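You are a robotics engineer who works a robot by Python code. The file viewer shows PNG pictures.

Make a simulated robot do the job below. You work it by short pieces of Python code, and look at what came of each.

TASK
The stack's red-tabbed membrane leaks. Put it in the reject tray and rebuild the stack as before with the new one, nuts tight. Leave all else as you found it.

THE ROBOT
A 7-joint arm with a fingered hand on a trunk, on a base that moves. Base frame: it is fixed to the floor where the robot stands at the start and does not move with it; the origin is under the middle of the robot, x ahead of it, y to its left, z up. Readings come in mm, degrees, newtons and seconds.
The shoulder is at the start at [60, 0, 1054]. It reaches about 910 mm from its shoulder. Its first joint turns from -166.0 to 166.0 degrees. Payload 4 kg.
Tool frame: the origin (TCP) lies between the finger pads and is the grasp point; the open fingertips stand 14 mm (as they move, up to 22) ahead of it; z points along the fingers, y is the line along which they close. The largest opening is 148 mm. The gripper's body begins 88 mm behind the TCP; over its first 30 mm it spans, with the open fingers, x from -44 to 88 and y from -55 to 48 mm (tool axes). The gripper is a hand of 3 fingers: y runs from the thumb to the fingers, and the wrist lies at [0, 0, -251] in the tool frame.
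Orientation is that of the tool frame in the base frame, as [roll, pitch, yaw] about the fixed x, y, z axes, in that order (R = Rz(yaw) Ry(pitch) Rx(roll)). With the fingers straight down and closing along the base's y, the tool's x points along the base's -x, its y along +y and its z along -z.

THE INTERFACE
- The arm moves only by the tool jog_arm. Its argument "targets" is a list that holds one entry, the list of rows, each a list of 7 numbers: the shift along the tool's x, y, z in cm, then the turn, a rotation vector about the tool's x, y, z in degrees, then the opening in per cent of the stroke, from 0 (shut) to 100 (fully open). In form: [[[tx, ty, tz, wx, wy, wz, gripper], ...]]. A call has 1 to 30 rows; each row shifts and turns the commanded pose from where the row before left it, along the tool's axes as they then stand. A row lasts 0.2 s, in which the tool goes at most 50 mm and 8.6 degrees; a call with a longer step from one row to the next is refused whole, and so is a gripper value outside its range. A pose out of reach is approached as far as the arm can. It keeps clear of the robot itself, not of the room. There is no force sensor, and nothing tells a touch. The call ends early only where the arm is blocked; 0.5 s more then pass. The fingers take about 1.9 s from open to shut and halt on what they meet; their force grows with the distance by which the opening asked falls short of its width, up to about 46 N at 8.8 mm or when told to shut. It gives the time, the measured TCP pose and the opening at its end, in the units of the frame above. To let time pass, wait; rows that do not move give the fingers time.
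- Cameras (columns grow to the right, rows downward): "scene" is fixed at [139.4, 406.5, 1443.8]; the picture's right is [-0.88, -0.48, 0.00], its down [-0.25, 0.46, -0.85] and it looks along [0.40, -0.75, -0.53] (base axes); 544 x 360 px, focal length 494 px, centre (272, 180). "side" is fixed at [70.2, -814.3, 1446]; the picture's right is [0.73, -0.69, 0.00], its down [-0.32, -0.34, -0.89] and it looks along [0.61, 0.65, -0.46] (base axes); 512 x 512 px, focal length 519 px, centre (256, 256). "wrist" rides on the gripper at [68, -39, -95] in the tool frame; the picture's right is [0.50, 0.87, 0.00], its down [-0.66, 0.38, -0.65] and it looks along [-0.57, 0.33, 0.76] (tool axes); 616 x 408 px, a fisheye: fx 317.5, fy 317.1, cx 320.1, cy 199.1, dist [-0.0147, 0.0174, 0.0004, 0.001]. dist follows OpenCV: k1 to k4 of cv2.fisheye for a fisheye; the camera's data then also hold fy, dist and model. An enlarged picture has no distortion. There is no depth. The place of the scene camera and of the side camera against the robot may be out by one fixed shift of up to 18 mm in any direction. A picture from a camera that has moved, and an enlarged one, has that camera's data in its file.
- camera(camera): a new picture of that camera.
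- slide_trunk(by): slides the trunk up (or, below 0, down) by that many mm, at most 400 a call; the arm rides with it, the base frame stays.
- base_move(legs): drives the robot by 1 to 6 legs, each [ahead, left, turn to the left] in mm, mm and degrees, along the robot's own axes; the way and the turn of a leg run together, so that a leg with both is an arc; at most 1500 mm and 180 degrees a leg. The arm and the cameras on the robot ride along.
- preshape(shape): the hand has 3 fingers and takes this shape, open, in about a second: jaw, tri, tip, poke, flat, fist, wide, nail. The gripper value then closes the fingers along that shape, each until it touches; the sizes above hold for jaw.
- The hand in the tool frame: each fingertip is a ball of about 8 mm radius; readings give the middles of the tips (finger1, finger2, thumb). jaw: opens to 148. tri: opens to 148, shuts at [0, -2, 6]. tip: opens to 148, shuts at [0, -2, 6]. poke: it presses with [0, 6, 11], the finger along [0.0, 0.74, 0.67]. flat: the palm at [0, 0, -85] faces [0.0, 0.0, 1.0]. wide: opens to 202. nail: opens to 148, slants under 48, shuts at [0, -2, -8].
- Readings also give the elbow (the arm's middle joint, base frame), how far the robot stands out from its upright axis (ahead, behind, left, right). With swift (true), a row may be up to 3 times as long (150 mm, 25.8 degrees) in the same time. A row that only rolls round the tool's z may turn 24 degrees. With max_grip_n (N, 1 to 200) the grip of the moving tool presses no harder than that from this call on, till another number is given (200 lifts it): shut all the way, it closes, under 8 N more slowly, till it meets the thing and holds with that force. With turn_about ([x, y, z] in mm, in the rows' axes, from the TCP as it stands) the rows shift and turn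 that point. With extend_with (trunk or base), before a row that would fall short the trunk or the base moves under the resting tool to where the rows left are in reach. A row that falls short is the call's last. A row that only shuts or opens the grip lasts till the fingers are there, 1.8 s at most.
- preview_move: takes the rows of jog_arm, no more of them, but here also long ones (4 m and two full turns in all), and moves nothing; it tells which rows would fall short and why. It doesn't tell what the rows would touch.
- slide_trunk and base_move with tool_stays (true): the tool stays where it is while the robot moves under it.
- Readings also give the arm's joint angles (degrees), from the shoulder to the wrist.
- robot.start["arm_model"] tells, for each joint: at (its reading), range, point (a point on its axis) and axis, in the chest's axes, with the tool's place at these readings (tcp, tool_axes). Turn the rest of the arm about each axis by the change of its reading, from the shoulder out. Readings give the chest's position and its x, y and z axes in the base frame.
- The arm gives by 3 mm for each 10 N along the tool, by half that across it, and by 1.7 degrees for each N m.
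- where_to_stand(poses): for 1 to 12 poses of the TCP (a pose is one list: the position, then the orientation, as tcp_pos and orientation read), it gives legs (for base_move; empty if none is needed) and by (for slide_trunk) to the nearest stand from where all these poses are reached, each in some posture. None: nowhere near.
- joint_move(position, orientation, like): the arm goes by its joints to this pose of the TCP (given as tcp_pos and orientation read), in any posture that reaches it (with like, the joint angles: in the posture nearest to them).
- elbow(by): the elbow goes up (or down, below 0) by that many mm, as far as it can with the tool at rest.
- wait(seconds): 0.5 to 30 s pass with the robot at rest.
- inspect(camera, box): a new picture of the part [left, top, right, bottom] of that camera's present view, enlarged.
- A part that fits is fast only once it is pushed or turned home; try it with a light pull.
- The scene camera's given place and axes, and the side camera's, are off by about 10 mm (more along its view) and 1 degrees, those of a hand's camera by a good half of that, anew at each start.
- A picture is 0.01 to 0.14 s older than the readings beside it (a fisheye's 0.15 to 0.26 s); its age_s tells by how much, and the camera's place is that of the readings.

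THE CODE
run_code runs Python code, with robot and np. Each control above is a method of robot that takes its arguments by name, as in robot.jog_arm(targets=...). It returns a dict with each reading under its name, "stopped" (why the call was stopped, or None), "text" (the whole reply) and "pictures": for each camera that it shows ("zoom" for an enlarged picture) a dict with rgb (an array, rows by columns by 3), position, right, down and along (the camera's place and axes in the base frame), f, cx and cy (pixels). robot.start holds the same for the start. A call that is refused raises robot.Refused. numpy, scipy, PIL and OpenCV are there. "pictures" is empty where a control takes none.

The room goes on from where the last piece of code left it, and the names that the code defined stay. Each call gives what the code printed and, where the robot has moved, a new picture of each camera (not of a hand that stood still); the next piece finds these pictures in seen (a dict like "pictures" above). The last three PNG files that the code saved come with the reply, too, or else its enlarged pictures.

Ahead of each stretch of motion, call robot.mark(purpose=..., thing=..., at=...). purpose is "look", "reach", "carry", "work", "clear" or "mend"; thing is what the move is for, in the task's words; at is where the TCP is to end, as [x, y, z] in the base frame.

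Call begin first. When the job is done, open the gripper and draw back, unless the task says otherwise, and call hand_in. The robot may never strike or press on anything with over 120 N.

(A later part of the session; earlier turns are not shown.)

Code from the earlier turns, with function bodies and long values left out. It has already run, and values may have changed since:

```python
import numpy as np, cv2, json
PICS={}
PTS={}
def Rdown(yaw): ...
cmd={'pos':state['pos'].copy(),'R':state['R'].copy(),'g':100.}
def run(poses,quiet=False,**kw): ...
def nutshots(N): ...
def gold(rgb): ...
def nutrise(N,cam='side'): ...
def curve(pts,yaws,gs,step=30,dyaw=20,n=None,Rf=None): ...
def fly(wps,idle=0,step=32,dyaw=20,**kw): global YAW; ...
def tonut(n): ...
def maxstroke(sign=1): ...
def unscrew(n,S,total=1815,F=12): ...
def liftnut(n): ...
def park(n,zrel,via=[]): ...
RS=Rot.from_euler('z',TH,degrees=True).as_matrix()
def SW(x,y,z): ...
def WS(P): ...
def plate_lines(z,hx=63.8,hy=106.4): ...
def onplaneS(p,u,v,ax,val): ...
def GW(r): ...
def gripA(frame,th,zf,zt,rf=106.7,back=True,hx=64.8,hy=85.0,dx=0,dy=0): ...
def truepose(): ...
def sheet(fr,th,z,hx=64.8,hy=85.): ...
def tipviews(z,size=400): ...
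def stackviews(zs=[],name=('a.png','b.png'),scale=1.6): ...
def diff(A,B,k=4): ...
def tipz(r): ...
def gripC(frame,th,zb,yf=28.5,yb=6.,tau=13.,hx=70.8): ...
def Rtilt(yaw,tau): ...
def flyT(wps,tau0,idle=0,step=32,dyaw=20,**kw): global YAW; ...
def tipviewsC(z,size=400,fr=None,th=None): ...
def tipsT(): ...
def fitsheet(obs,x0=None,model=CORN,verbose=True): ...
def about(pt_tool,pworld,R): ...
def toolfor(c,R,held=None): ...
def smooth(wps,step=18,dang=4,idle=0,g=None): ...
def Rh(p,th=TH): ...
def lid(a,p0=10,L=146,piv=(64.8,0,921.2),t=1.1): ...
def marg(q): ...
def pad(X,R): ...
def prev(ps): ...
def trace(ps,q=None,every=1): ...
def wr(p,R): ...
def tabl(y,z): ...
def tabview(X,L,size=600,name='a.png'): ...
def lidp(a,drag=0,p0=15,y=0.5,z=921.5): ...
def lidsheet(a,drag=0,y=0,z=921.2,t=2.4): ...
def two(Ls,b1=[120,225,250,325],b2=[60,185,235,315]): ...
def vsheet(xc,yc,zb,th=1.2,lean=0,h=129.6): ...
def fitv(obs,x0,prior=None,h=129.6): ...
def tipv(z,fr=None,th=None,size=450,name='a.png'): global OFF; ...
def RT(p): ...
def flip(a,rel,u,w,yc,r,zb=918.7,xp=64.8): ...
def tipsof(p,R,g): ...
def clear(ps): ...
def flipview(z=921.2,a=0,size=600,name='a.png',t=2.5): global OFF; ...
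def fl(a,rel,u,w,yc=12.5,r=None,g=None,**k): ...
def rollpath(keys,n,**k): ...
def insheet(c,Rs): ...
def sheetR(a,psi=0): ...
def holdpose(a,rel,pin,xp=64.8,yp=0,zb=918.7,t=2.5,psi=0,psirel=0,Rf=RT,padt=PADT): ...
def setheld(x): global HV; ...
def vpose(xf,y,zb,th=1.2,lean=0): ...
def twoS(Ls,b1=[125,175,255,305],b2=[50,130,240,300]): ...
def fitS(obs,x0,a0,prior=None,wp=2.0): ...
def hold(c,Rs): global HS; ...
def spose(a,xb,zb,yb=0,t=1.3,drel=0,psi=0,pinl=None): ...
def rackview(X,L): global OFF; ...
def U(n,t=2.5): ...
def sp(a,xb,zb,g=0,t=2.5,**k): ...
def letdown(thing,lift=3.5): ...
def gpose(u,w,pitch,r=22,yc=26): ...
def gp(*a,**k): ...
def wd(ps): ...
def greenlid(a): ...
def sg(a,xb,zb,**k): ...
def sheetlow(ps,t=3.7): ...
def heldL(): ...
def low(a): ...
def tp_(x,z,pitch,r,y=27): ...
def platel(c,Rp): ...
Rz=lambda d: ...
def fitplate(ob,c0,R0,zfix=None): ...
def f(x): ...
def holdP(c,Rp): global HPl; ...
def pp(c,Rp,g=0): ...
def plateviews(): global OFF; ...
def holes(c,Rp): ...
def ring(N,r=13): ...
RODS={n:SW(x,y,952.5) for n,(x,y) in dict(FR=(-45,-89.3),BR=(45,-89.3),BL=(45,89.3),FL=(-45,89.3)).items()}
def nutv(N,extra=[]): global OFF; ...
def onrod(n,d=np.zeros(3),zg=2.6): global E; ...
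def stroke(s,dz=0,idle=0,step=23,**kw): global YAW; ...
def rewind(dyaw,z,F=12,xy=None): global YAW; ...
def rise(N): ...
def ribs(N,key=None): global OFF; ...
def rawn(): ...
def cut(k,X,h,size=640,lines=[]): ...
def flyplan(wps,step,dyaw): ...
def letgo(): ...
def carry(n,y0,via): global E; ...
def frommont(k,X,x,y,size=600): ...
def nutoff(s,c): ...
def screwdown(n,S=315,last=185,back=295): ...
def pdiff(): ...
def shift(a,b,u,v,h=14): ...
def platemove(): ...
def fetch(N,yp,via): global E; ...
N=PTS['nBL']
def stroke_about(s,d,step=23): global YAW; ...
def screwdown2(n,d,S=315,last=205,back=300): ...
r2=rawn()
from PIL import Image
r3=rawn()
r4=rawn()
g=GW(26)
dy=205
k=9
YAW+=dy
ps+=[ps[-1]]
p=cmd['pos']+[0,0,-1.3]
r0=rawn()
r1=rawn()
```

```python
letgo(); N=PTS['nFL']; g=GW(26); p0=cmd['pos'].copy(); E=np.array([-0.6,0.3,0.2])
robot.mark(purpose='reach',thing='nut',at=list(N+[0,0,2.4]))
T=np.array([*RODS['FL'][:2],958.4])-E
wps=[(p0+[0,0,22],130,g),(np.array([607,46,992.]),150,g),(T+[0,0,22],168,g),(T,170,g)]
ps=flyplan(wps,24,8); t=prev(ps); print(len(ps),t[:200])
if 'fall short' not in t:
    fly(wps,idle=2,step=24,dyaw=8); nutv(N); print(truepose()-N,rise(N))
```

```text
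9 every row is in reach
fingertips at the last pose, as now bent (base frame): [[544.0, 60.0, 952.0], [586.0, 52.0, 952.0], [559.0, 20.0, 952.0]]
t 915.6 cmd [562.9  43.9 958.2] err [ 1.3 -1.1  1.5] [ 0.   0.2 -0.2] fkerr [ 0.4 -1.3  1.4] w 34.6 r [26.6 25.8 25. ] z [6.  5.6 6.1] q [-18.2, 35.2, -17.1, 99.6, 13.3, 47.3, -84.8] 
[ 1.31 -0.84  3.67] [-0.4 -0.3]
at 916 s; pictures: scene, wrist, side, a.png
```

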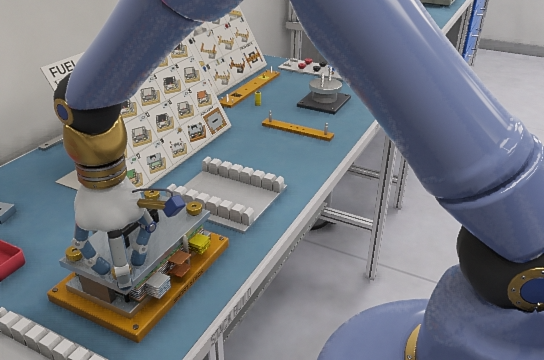

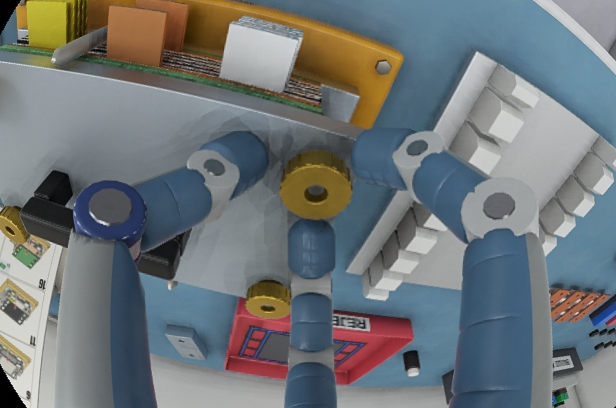

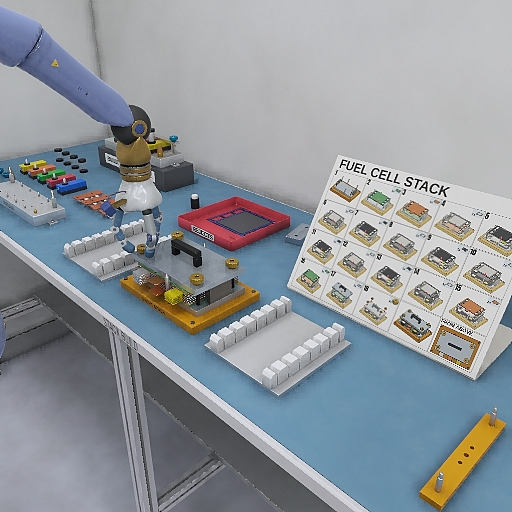

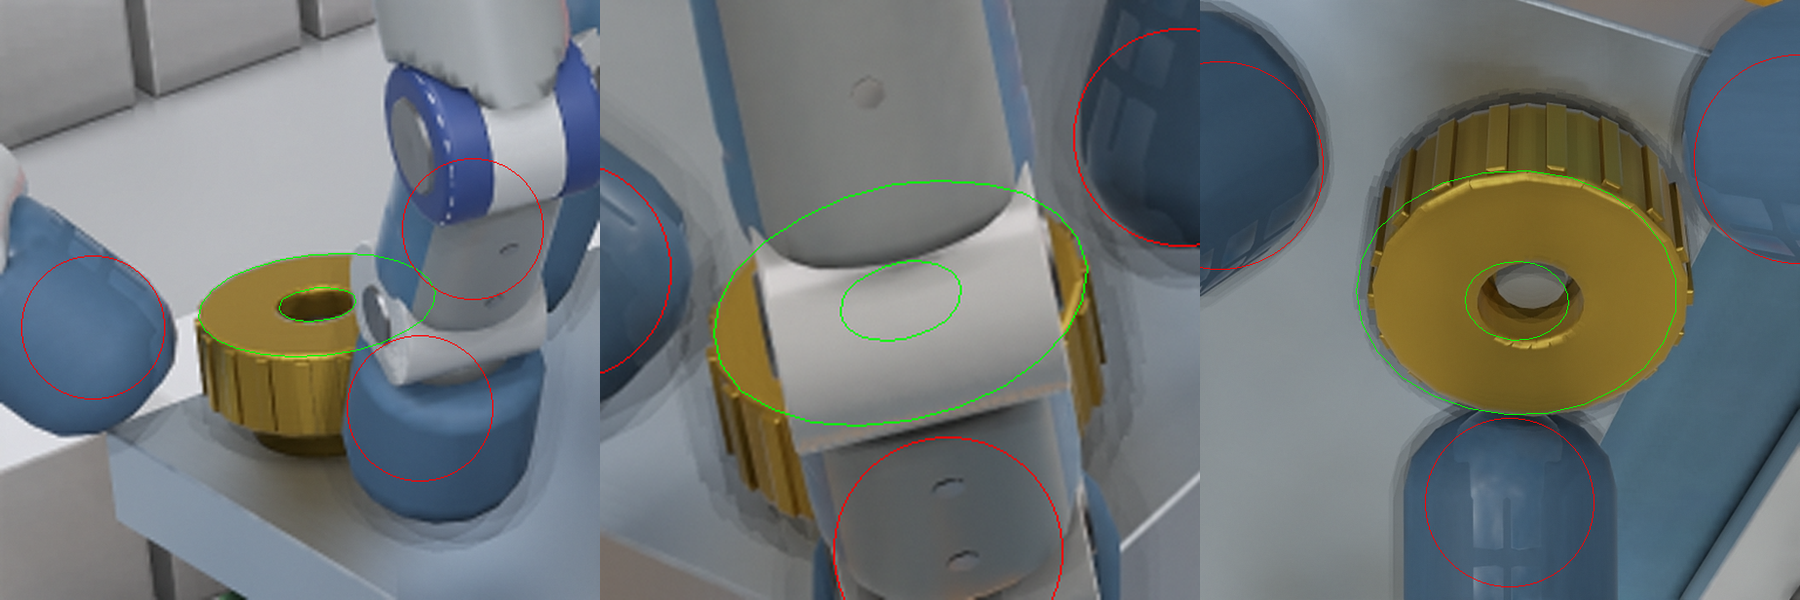

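```python
robot.mark(purpose='work',thing='nut',at=list(N+[0,0,2.2]))
p=cmd['pos']+[-1.0,0.7,-1.4]; run([(p,cmd['R'],cmd['g']),(p,cmd['R'],0)],max_grip_n=16); r0=rawn()
stroke(70,step=14,idle=1); r1=rawn(); print(rise(N),YAW)
Image.fromarray(np.vstack([r0,r1])).save('a.png'); platemove()
```

```text
t 916.9 cmd [561.9  44.6 956.8] err [ 1.4 -2.1  0.4] [-0.1  0.2 -0.3] fkerr [ 0.7 -1.8  0.9] w 18.8 r [19.9 17.3 16.3] z [5.9 5.7 6.6] q [-18.2, 35.3, -17.0, 99.8, 13.3, 47.0, -84.8] 
t 919.1 cmd [561.9  44.6 956.8] err [-1.1 -0.   1.4] [ 0.  -0.1  0.2] fkerr [-1.8 -1.2  0.1] w 18.1 r [18.4 17.9 14.7] z [4.5 5.  6.3] q [-30.4, 38.5, -33.6, 100.4, 26.9, 49.4, -25.5] 
[-0.6 -0.5] 100
down(mm): FR 0.6 FL nan BR nan BL -0.14 FL2 1.64
at 919 s; pictures: scene, wrist, side, a.png
```

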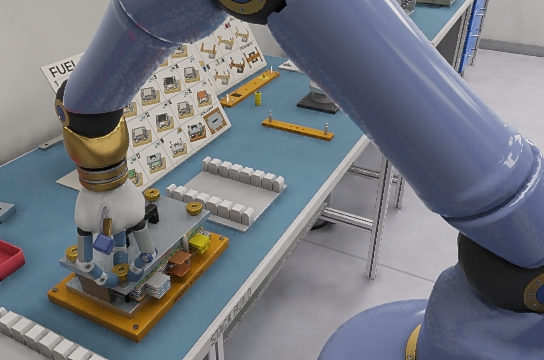

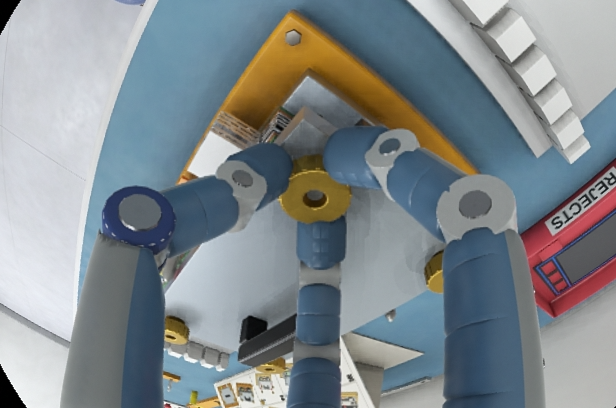

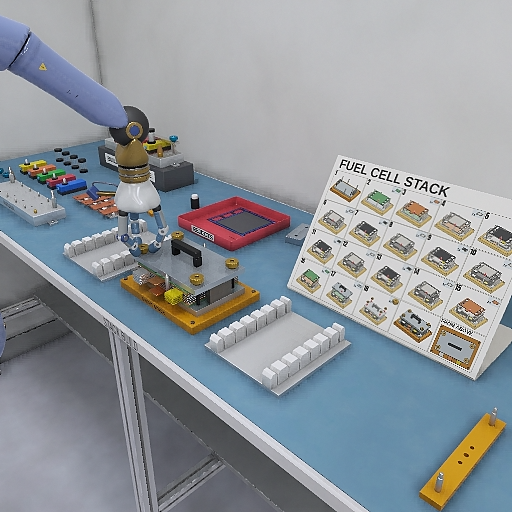

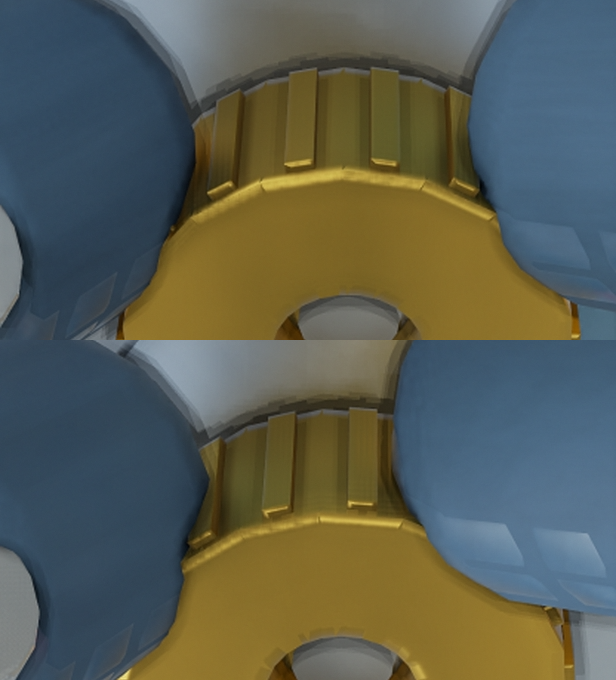

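```python
stroke(10,step=5,idle=1); r2=rawn(); print(rise(N),YAW)
Image.fromarray(np.vstack([r1,r2])).save('a.png'); platemove()
```

```text
t 920.2 cmd [561.9  44.6 956.8] err [-2.4 -1.5  0.8] [-0.2  0.5  0.1] fkerr [-1.7 -1.9 -0.4] w 16.2 r [19.9 14.6 14.7] z [ 1.  -2.9  6.3] q [-31.7, 39.3, -35.7, 100.0, 28.5, 50.6, -16.7] 
[ nan -0.8] 90
down(mm): FR 0.55 FL nan BR nan BL -0.16 FL2 2.83
at 920 s; pictures: scene, wrist, side, a.png
```

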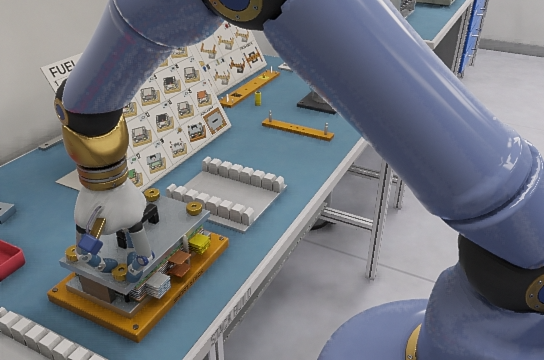

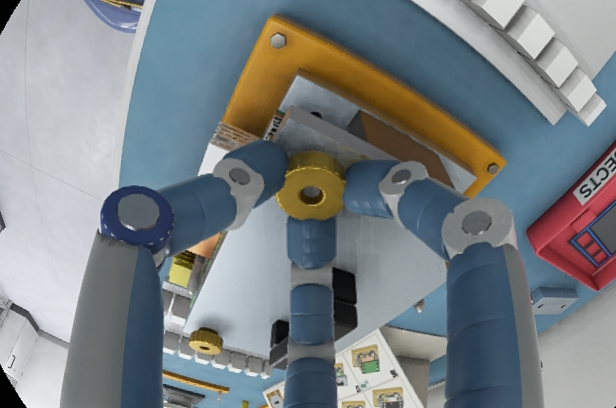

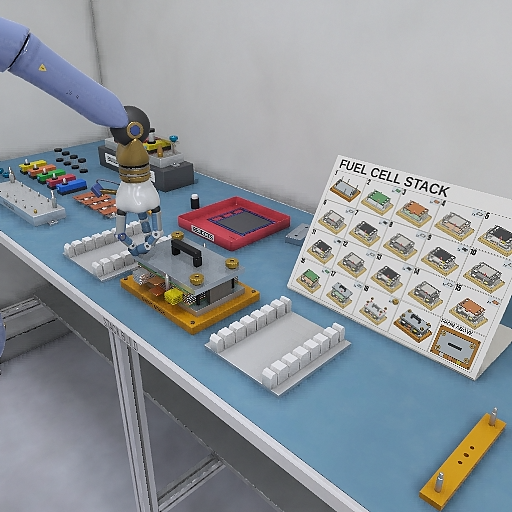

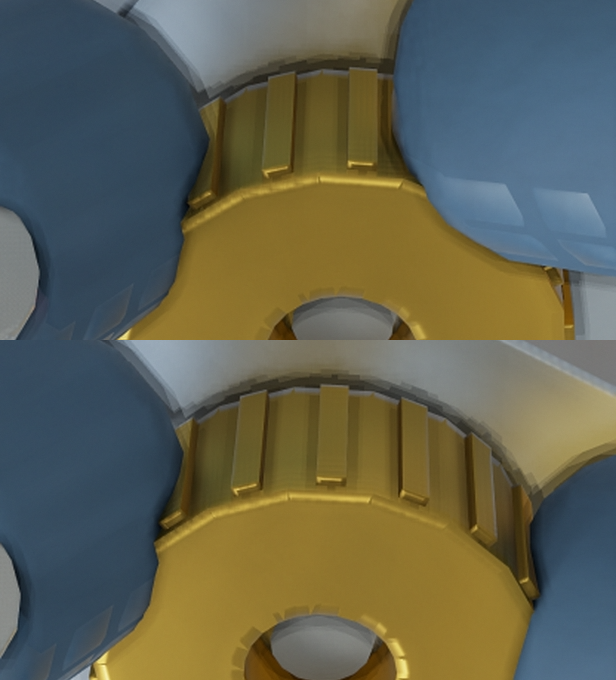

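```python
robot.mark(purpose='mend',thing='nut',at=list(N+[0,0,2.2]))
p=cmd['pos'].copy(); g=GW(25)
run([(p,cmd['R'],g),(p,cmd['R'],g)]); nutv(N); print(truepose()-N,rise(N)); platemove()
```

```text
t 921.8 cmd [561.9  44.6 956.8] err [0.7 0.2 0. ] [ 0.   0.2 -0.1] fkerr [ 0.9 -0.6  2.2] w 35.3 r [25.2 25.8 25.5] z [4.7 6.1 5.8] q [-31.7, 39.2, -35.7, 99.9, 28.6, 50.5, -16.6] 
[ 0.37 -0.18  2.04] [-0.5 -0.4]
down(mm): FR 0.48 FL nan BR nan BL -0.07 FL2 0.51
at 922 s; pictures: scene, wrist, side, a.png
```

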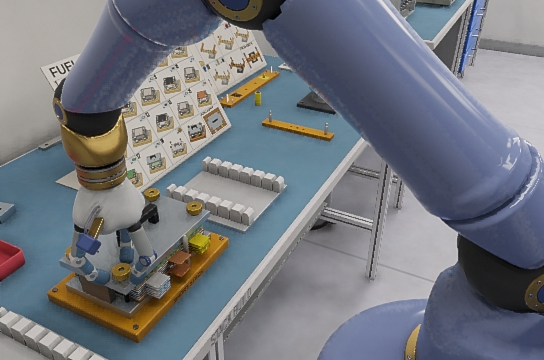

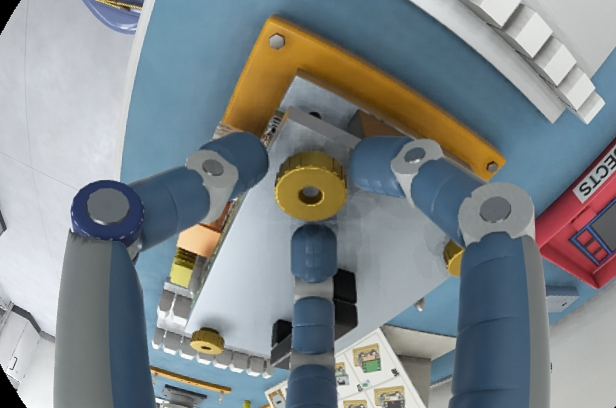

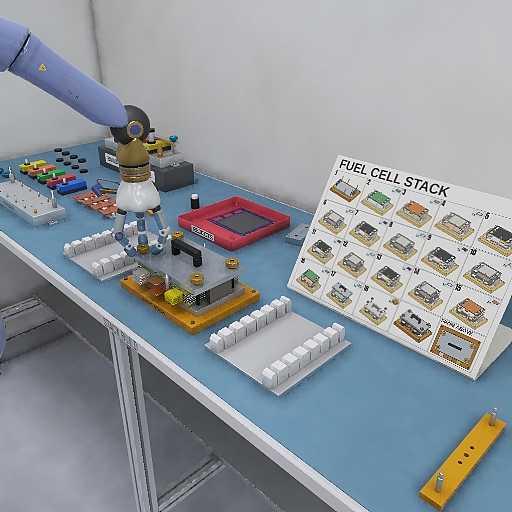

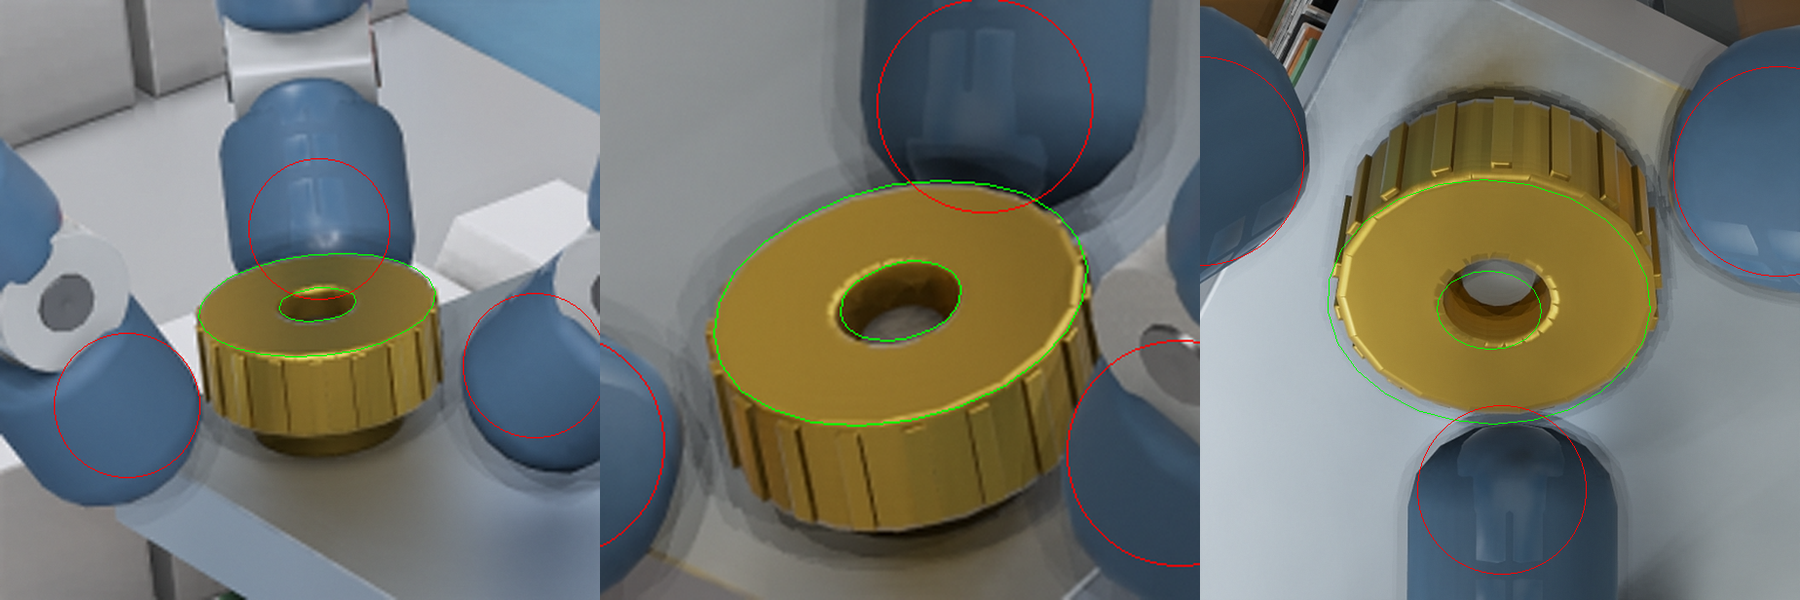

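```python
robot.mark(purpose='work',thing='nut',at=list(N+[0,0,2.2]))
run([(cmd['pos'].copy(),cmd['R'],0)],max_grip_n=16); r0=rawn()
stroke(14,step=7,idle=1); r1=rawn(); print(rise(N),YAW)
Image.fromarray(np.vstack([r0,r1])).save('a.png'); platemove()
```

```text
t 923.2 cmd [561.9  44.6 956.8] err [-0.2 -1.7 -0.3] [ 0.   0.3 -0.1] fkerr [ 1.  -1.   1.5] w 22.7 r [17.9 16.3 17.5] z [5.3 4.2 4.9] q [-31.7, 39.3, -35.7, 99.9, 28.6, 50.4, -16.6] 
t 924.0 cmd [561.9  44.6 956.8] err [ 0.  -2.2  1. ] [0.2 0.4 0.1] fkerr [ 0.  -1.9  1.7] w 22.5 r [18.4 15.1 17.5] z [4.3 4.8 4.9] q [-33.4, 40.1, -38.4, 100.0, 31.0, 51.3, -4.6] 
[-0.6 -0.5] 76
down(mm): FR 0.6 FL nan BR nan BL -0.29 FL2 1.64
at 924 s; pictures: scene, wrist, side, a.png
```

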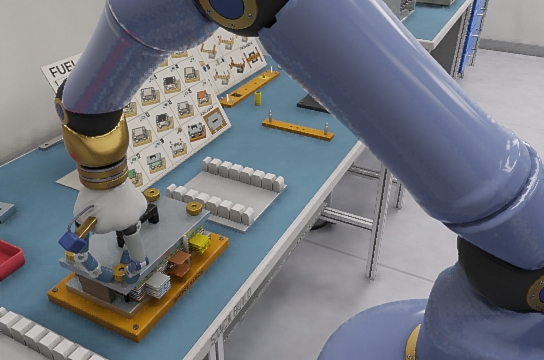

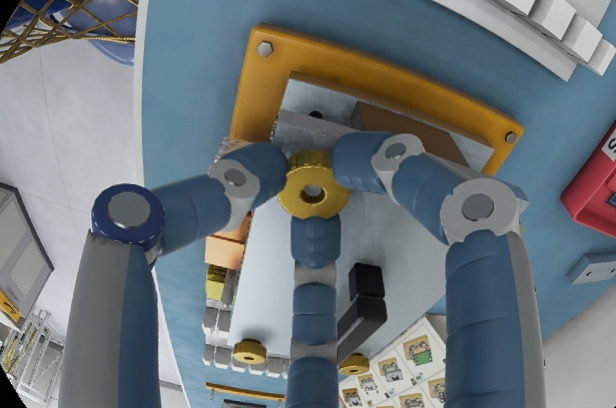

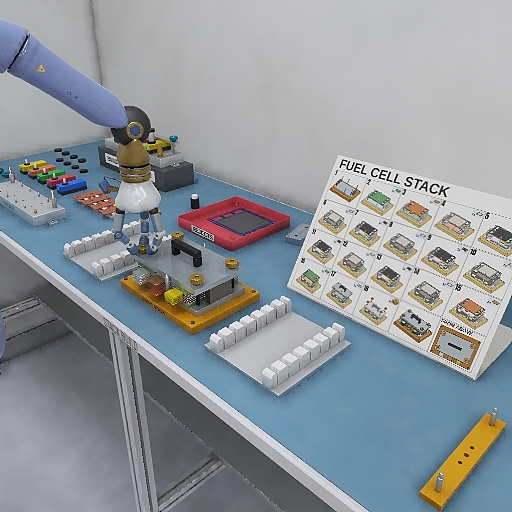

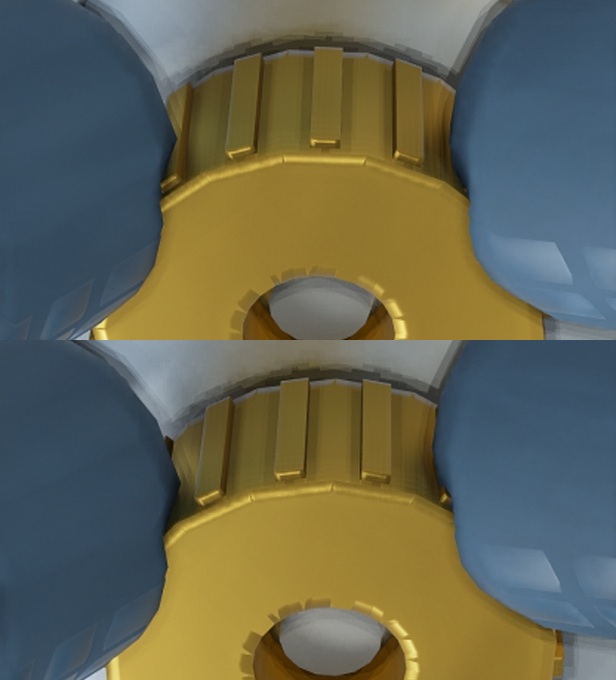

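```python
stroke(10,step=5,idle=1); r2=rawn(); print(rise(N),YAW)
Image.fromarray(np.vstack([r1,r2])).save('a.png')
```

```text
t 925.0 cmd [561.9  44.6 956.8] err [0.1 1.  0. ] [-0.2  0.1  0. ] fkerr [0.7 0.5 1.7] w 22.5 r [17.1 17.7 17.5] z [5.6 4.8 4.9] q [-35.1, 40.9, -40.5, 99.9, 32.6, 51.8, 4.6] 
[-0.6 -0.5] 66
at 925 s; pictures: scene, wrist, side, a.png
```

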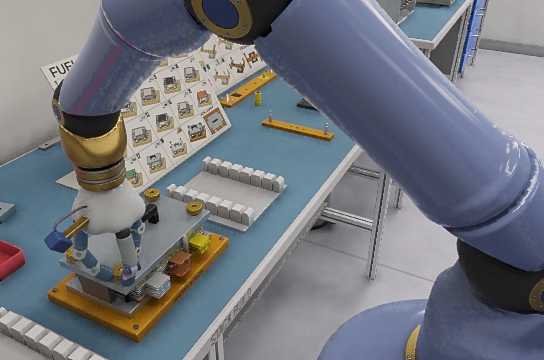

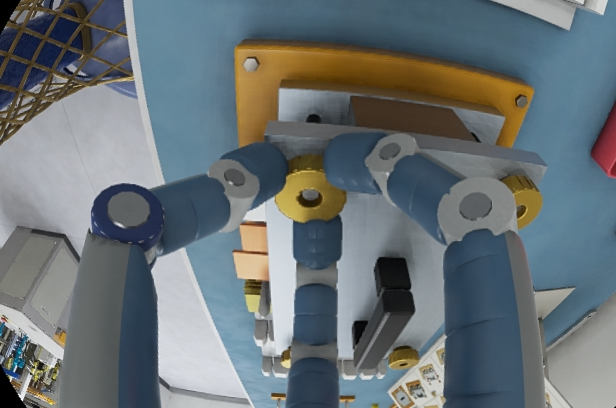

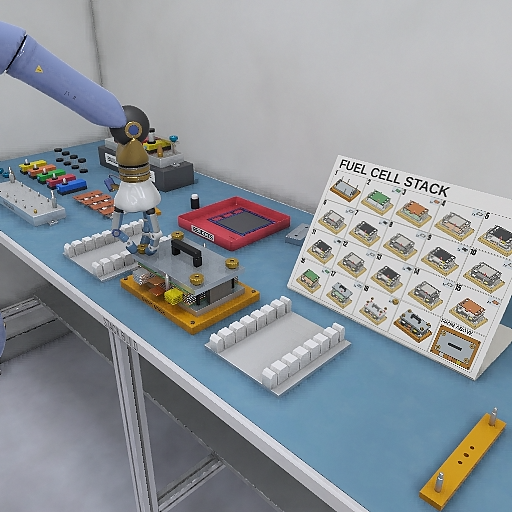

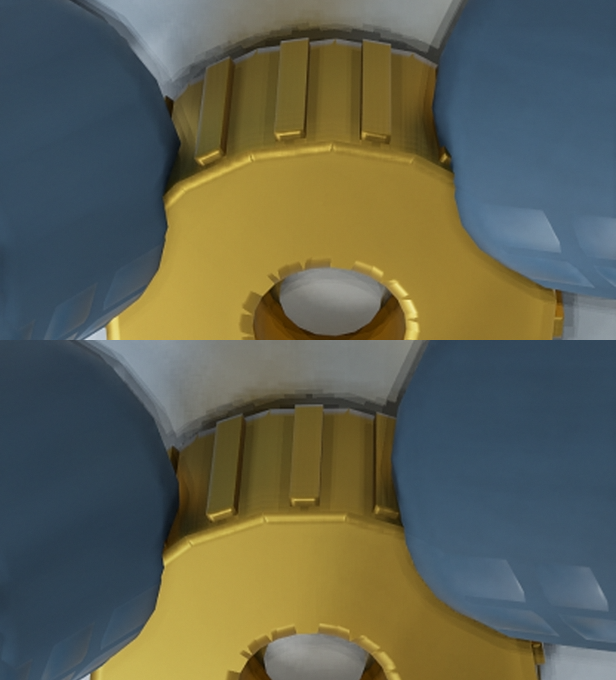

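```python
p0=cmd['pos'].copy(); T=np.array([430,-60,1100.]); g=GW(25)
robot.mark(purpose='clear',thing='nut',at=list(T))
wps=[(p0+[0,0,32],YAW,g),(np.array([530,28,1050.]),YAW+10,45),(T,YAW+30,100)]
t=prev([(p0,cmd['R'],g)]+flyplan(wps,30,8)); print(t[:200])
if 'fall short' not in t:
    run([(p0,cmd['R'],g)],quiet=True); fly(wps,idle=2,step=30,dyaw=8)
    platemove(); 
    for n in ['FL','FR','BL','BR']: print(n,rise(PTS['n'+n]))
    twoS(platel(SW(0,0,940.7),RS),[110,215,270,340],[40,175,240,350])
```

```text
every row is in reach
fingertips at the last pose, as now bent (base frame): [[434.0, -44.0, 1095.0], [442.0, -73.0, 1095.0], [413.0, -62.0, 1095.0]]
t 929.6 cmd [ 430.  -60. 1100.] err [ 0.5 -1.   0.3] [-0.   0.3 -0.2] fkerr [ 1.3 -1.4  1. ] w 156.3 r [94.5 94.  94.3] z [-1.9 -2.2 -2.1] q [-39.4, 3.9, -51.1, 117.9, 3.4, 59.9, -19.1] 
down(mm): FR 0.45 FL -0.02 BR nan BL 0.38 FL2 0.03
FL [-0.4 -0.4]
FR [-0.5 -0.4]
BL [-0.7 -0.6]
BR [-0.7 -0.5]
at 930 s; pictures: scene, wrist, side, a.png, b.png
```

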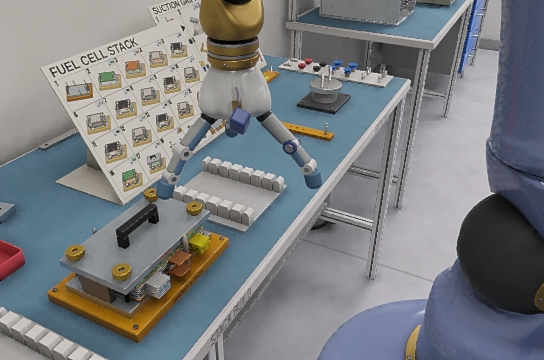

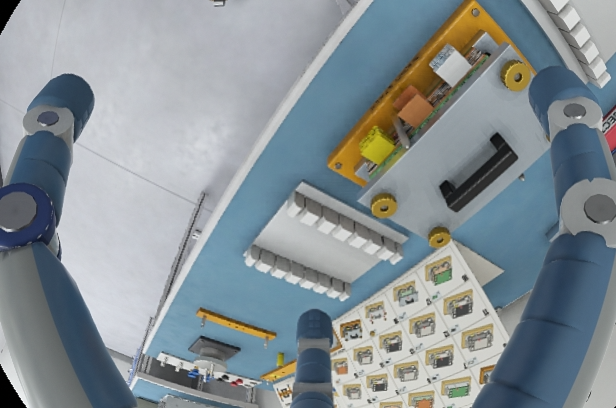

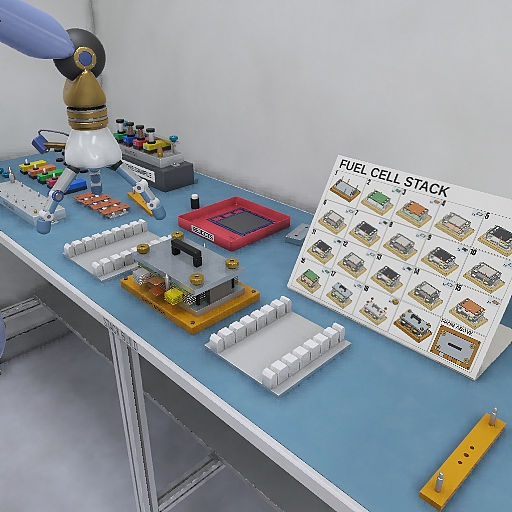

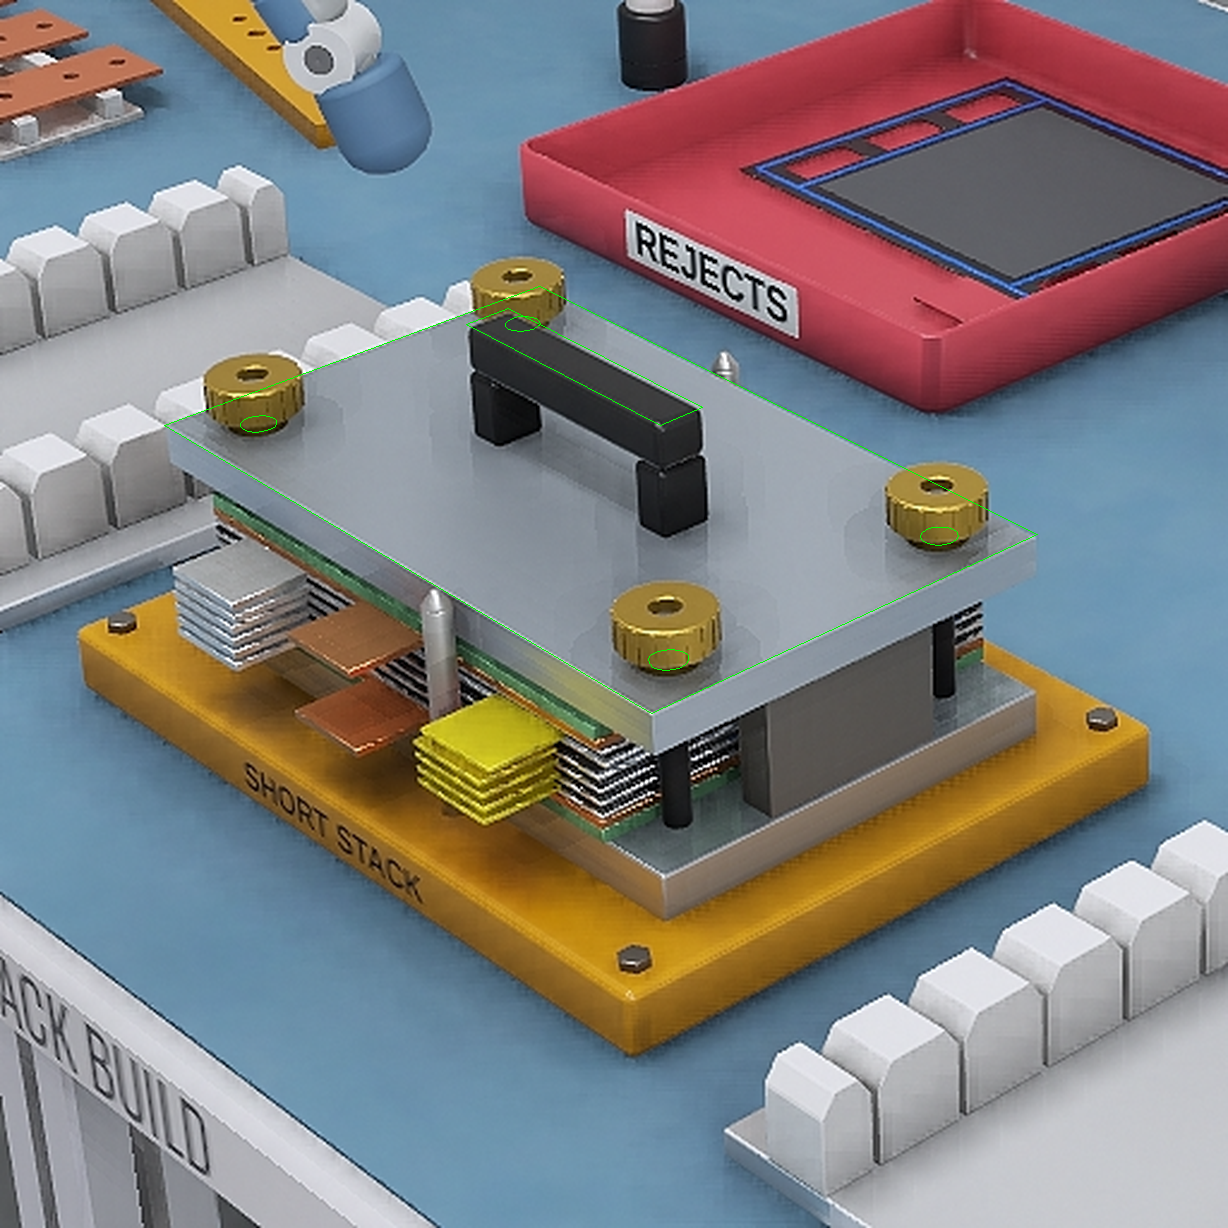

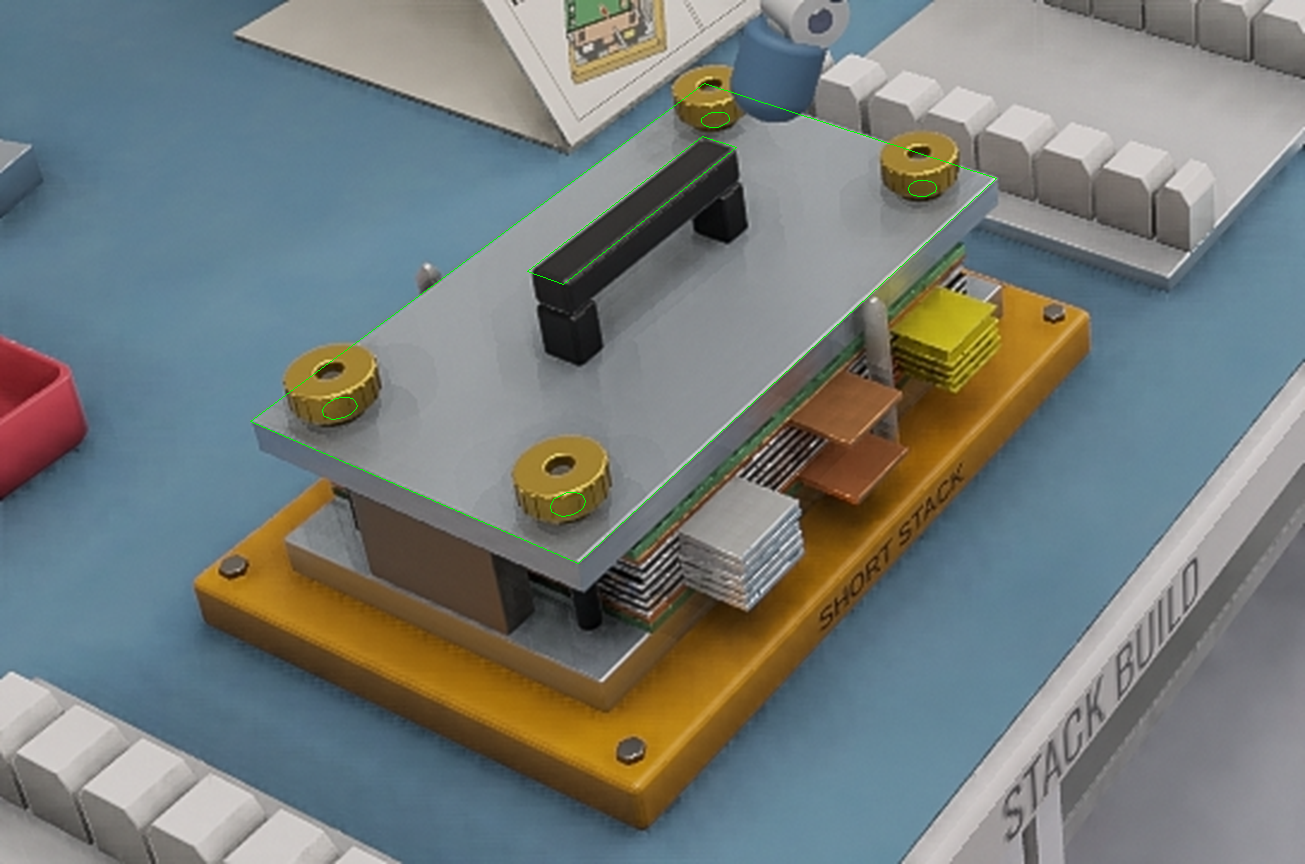

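```python
print(list(PICS.keys())[:40])
st=robot.start['pictures']; 
import cv2
def up(a,k): return cv2.resize(a,None,fx=k,fy=k,interpolation=cv2.INTER_CUBIC)
s1=robot.camera(camera='side')['pictures']['side']['rgb']; c1=robot.camera(camera='scene')['pictures']['scene']['rgb']
Image.fromarray(np.hstack([up(st['side']['rgb'],1.7),up(s1,1.7)])).save('a.png')
Image.fromarray(np.hstack([up(st['scene']['rgb'],1.6),up(c1,1.6)])).save('b.png')
for k in ['s0','c0']:
    p=PICS[k]; print(k,p['rgb'].shape,p['f'],p['cx'],p['cy'])
Image.fromarray(PICS['s0']['rgb']).save('c.png')
```

```text
['s0', 'c0', 'w0', 'c0h', 's0h', 'w0h', 's1', 'c1', 's2', 's3', 'c2', 'w1', 'w2', 's4', 's5', 'c5', 'w3', 'w4', 's6', 'c6', 'w4h', 'w4c', 'w5', 'w5a', 'w5b', 's7', 'c7', 't', 't2', 's8', 'c9', 's10', 's11', 's12', 's13', 'c13', 'w14', 's1b', 'rr1', 'rr2']
s0 (512, 512, 3) 1772.9 481.3 174.1
c0 (360, 544, 3) 1047.3 551.5 10.6
at 930 s; pictures: a.png, b.png, c.png
```

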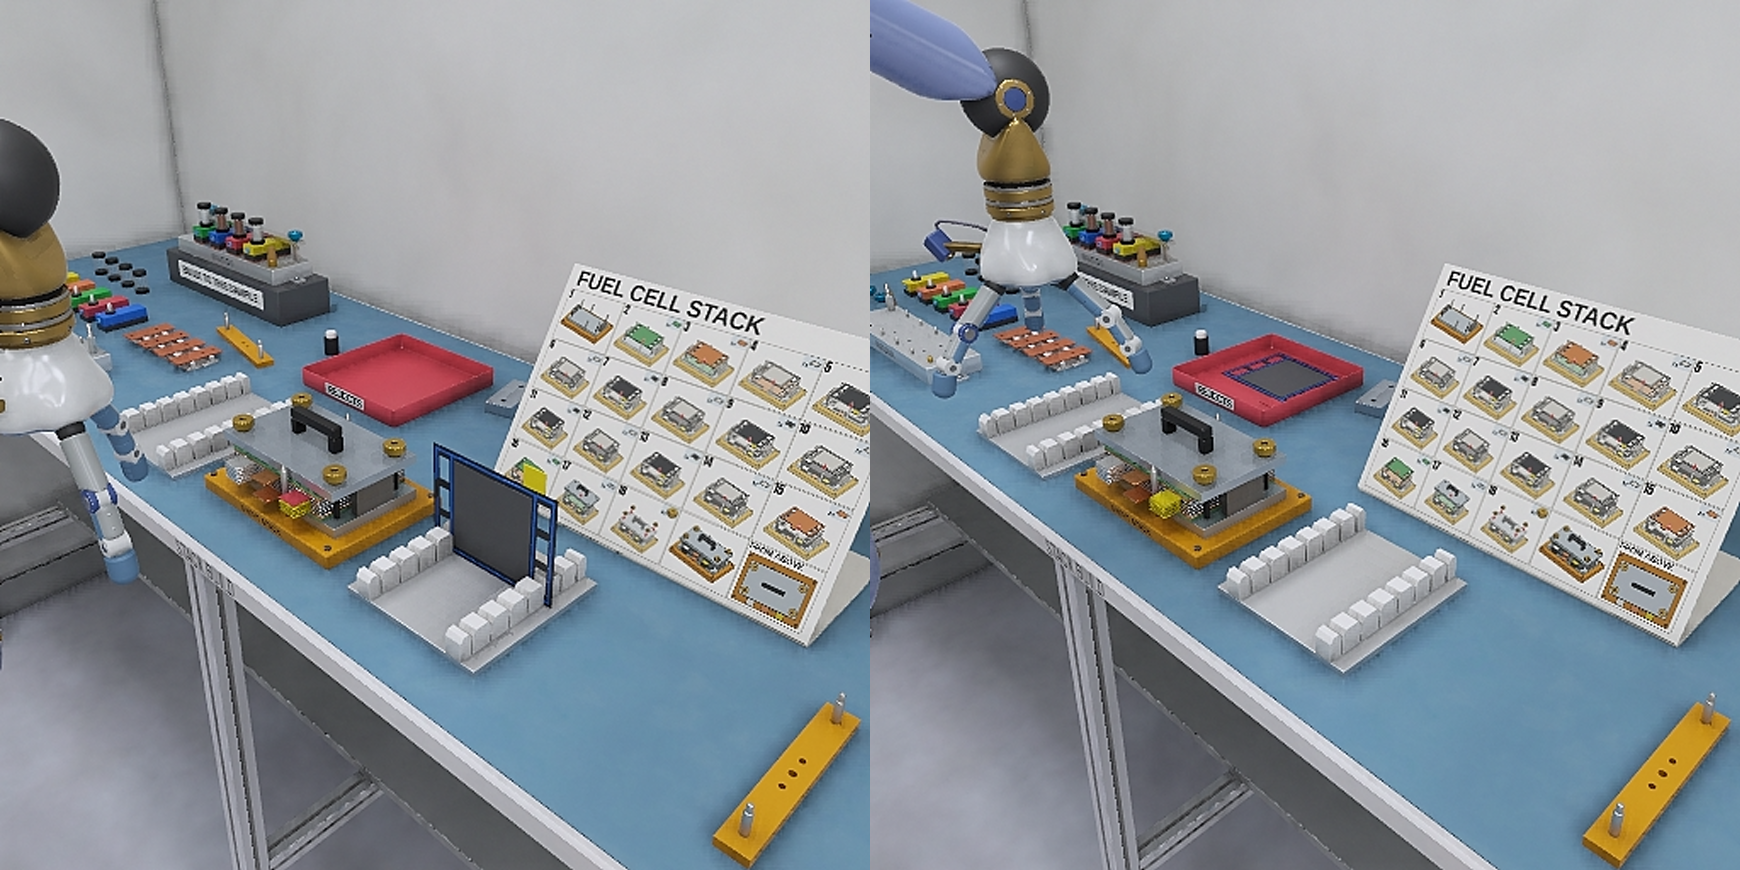

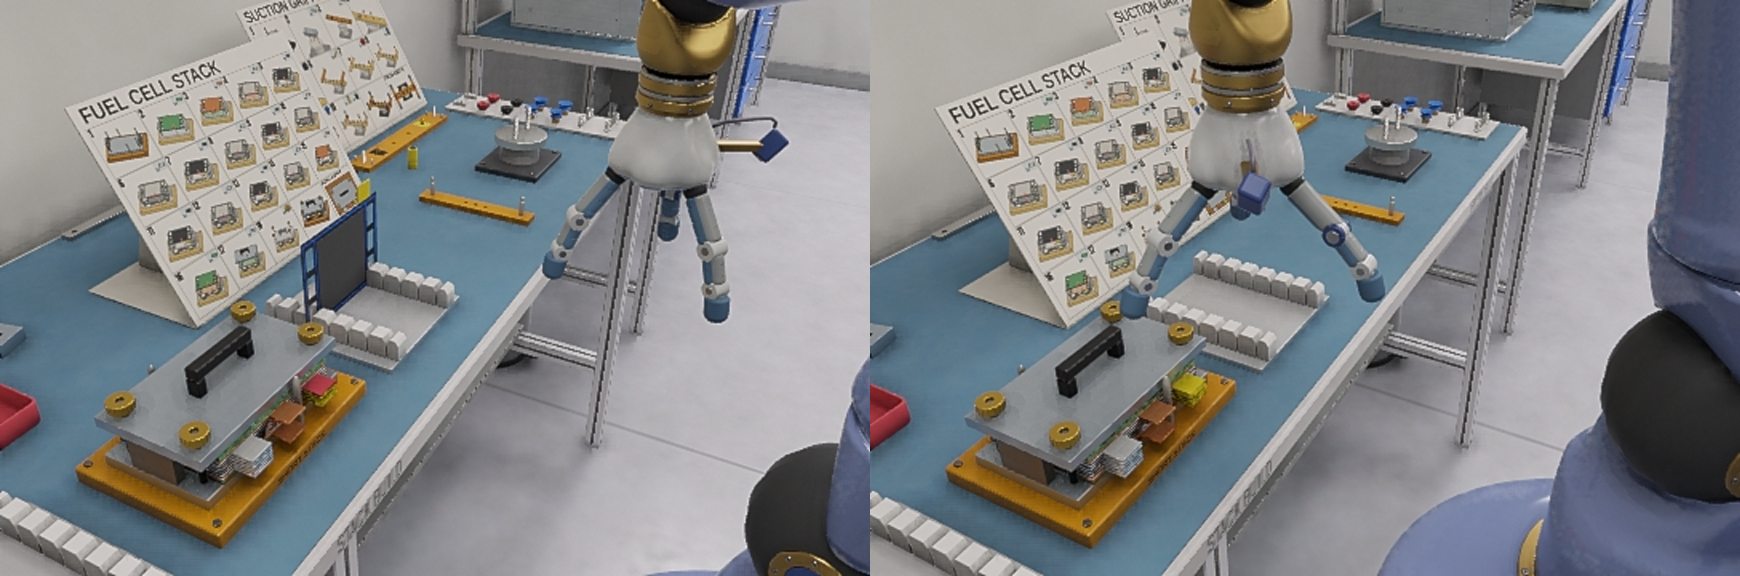

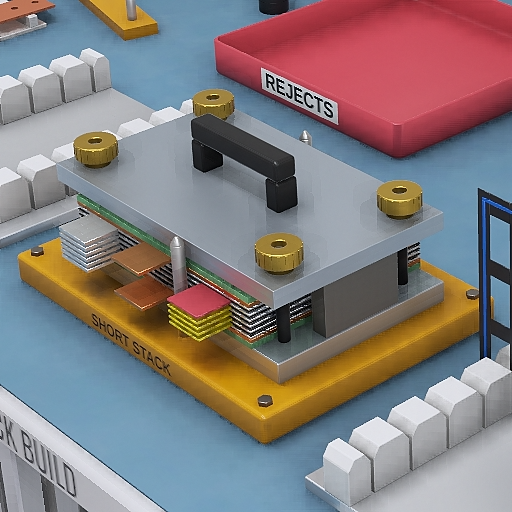

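```python
z=robot.inspect(camera='side',box=[115,205,265,355])['pictures']['zoom']; print(z['f'],z['cx'],z['cy'])
a=PICS['s0']['rgb']; b=z['rgb']
def yel(im):
    im=im.astype(float); return np.clip(((im[...,0]+im[...,1])/2-im[...,2])/(im.mean(2)+20)-0.25,0,0.4)
for n,(x,y) in dict(FL=(95,148),BL=(213,101),BR=(400,198),FR=(278,252)).items():
    A=yel(a)[y-22:y+(12 if n=='BL' else 24),x-30:x+30]; B=yel(b)[y-22:y+(12 if n=='BL' else 24),x-30:x+30]
    def top(M):
        M=M/np.percentile(M[M>0.1],50); M=np.clip(M,0,1); c=M[:,22:38].mean(1); i=np.argmax(c>0.5); return i-(c[i]-0.5)/(c[i]-c[i-1])
    print(n,'top edge lower than at start by px',round(top(B)-top(A),2),'(1.6 px/mm)')
Image.fromarray(np.hstack([up(a,1.8),up(b,1.8)])).save('a.png')
t=robot.inspect(camera='side',box=[170,165,300,285])['pictures']['zoom']['rgb']; Image.fromarray(up(t,1.8)).save('b.png')
```

```text
1772.9 481.3 174.1
FL top edge lower than at start by px 0.07 (1.6 px/mm)
BL top edge lower than at start by px 0.04 (1.6 px/mm)
BR top edge lower than at start by px 0.11 (1.6 px/mm)
FR top edge lower than at start by px 0.09 (1.6 px/mm)
at 930 s; pictures: a.png, b.png
```

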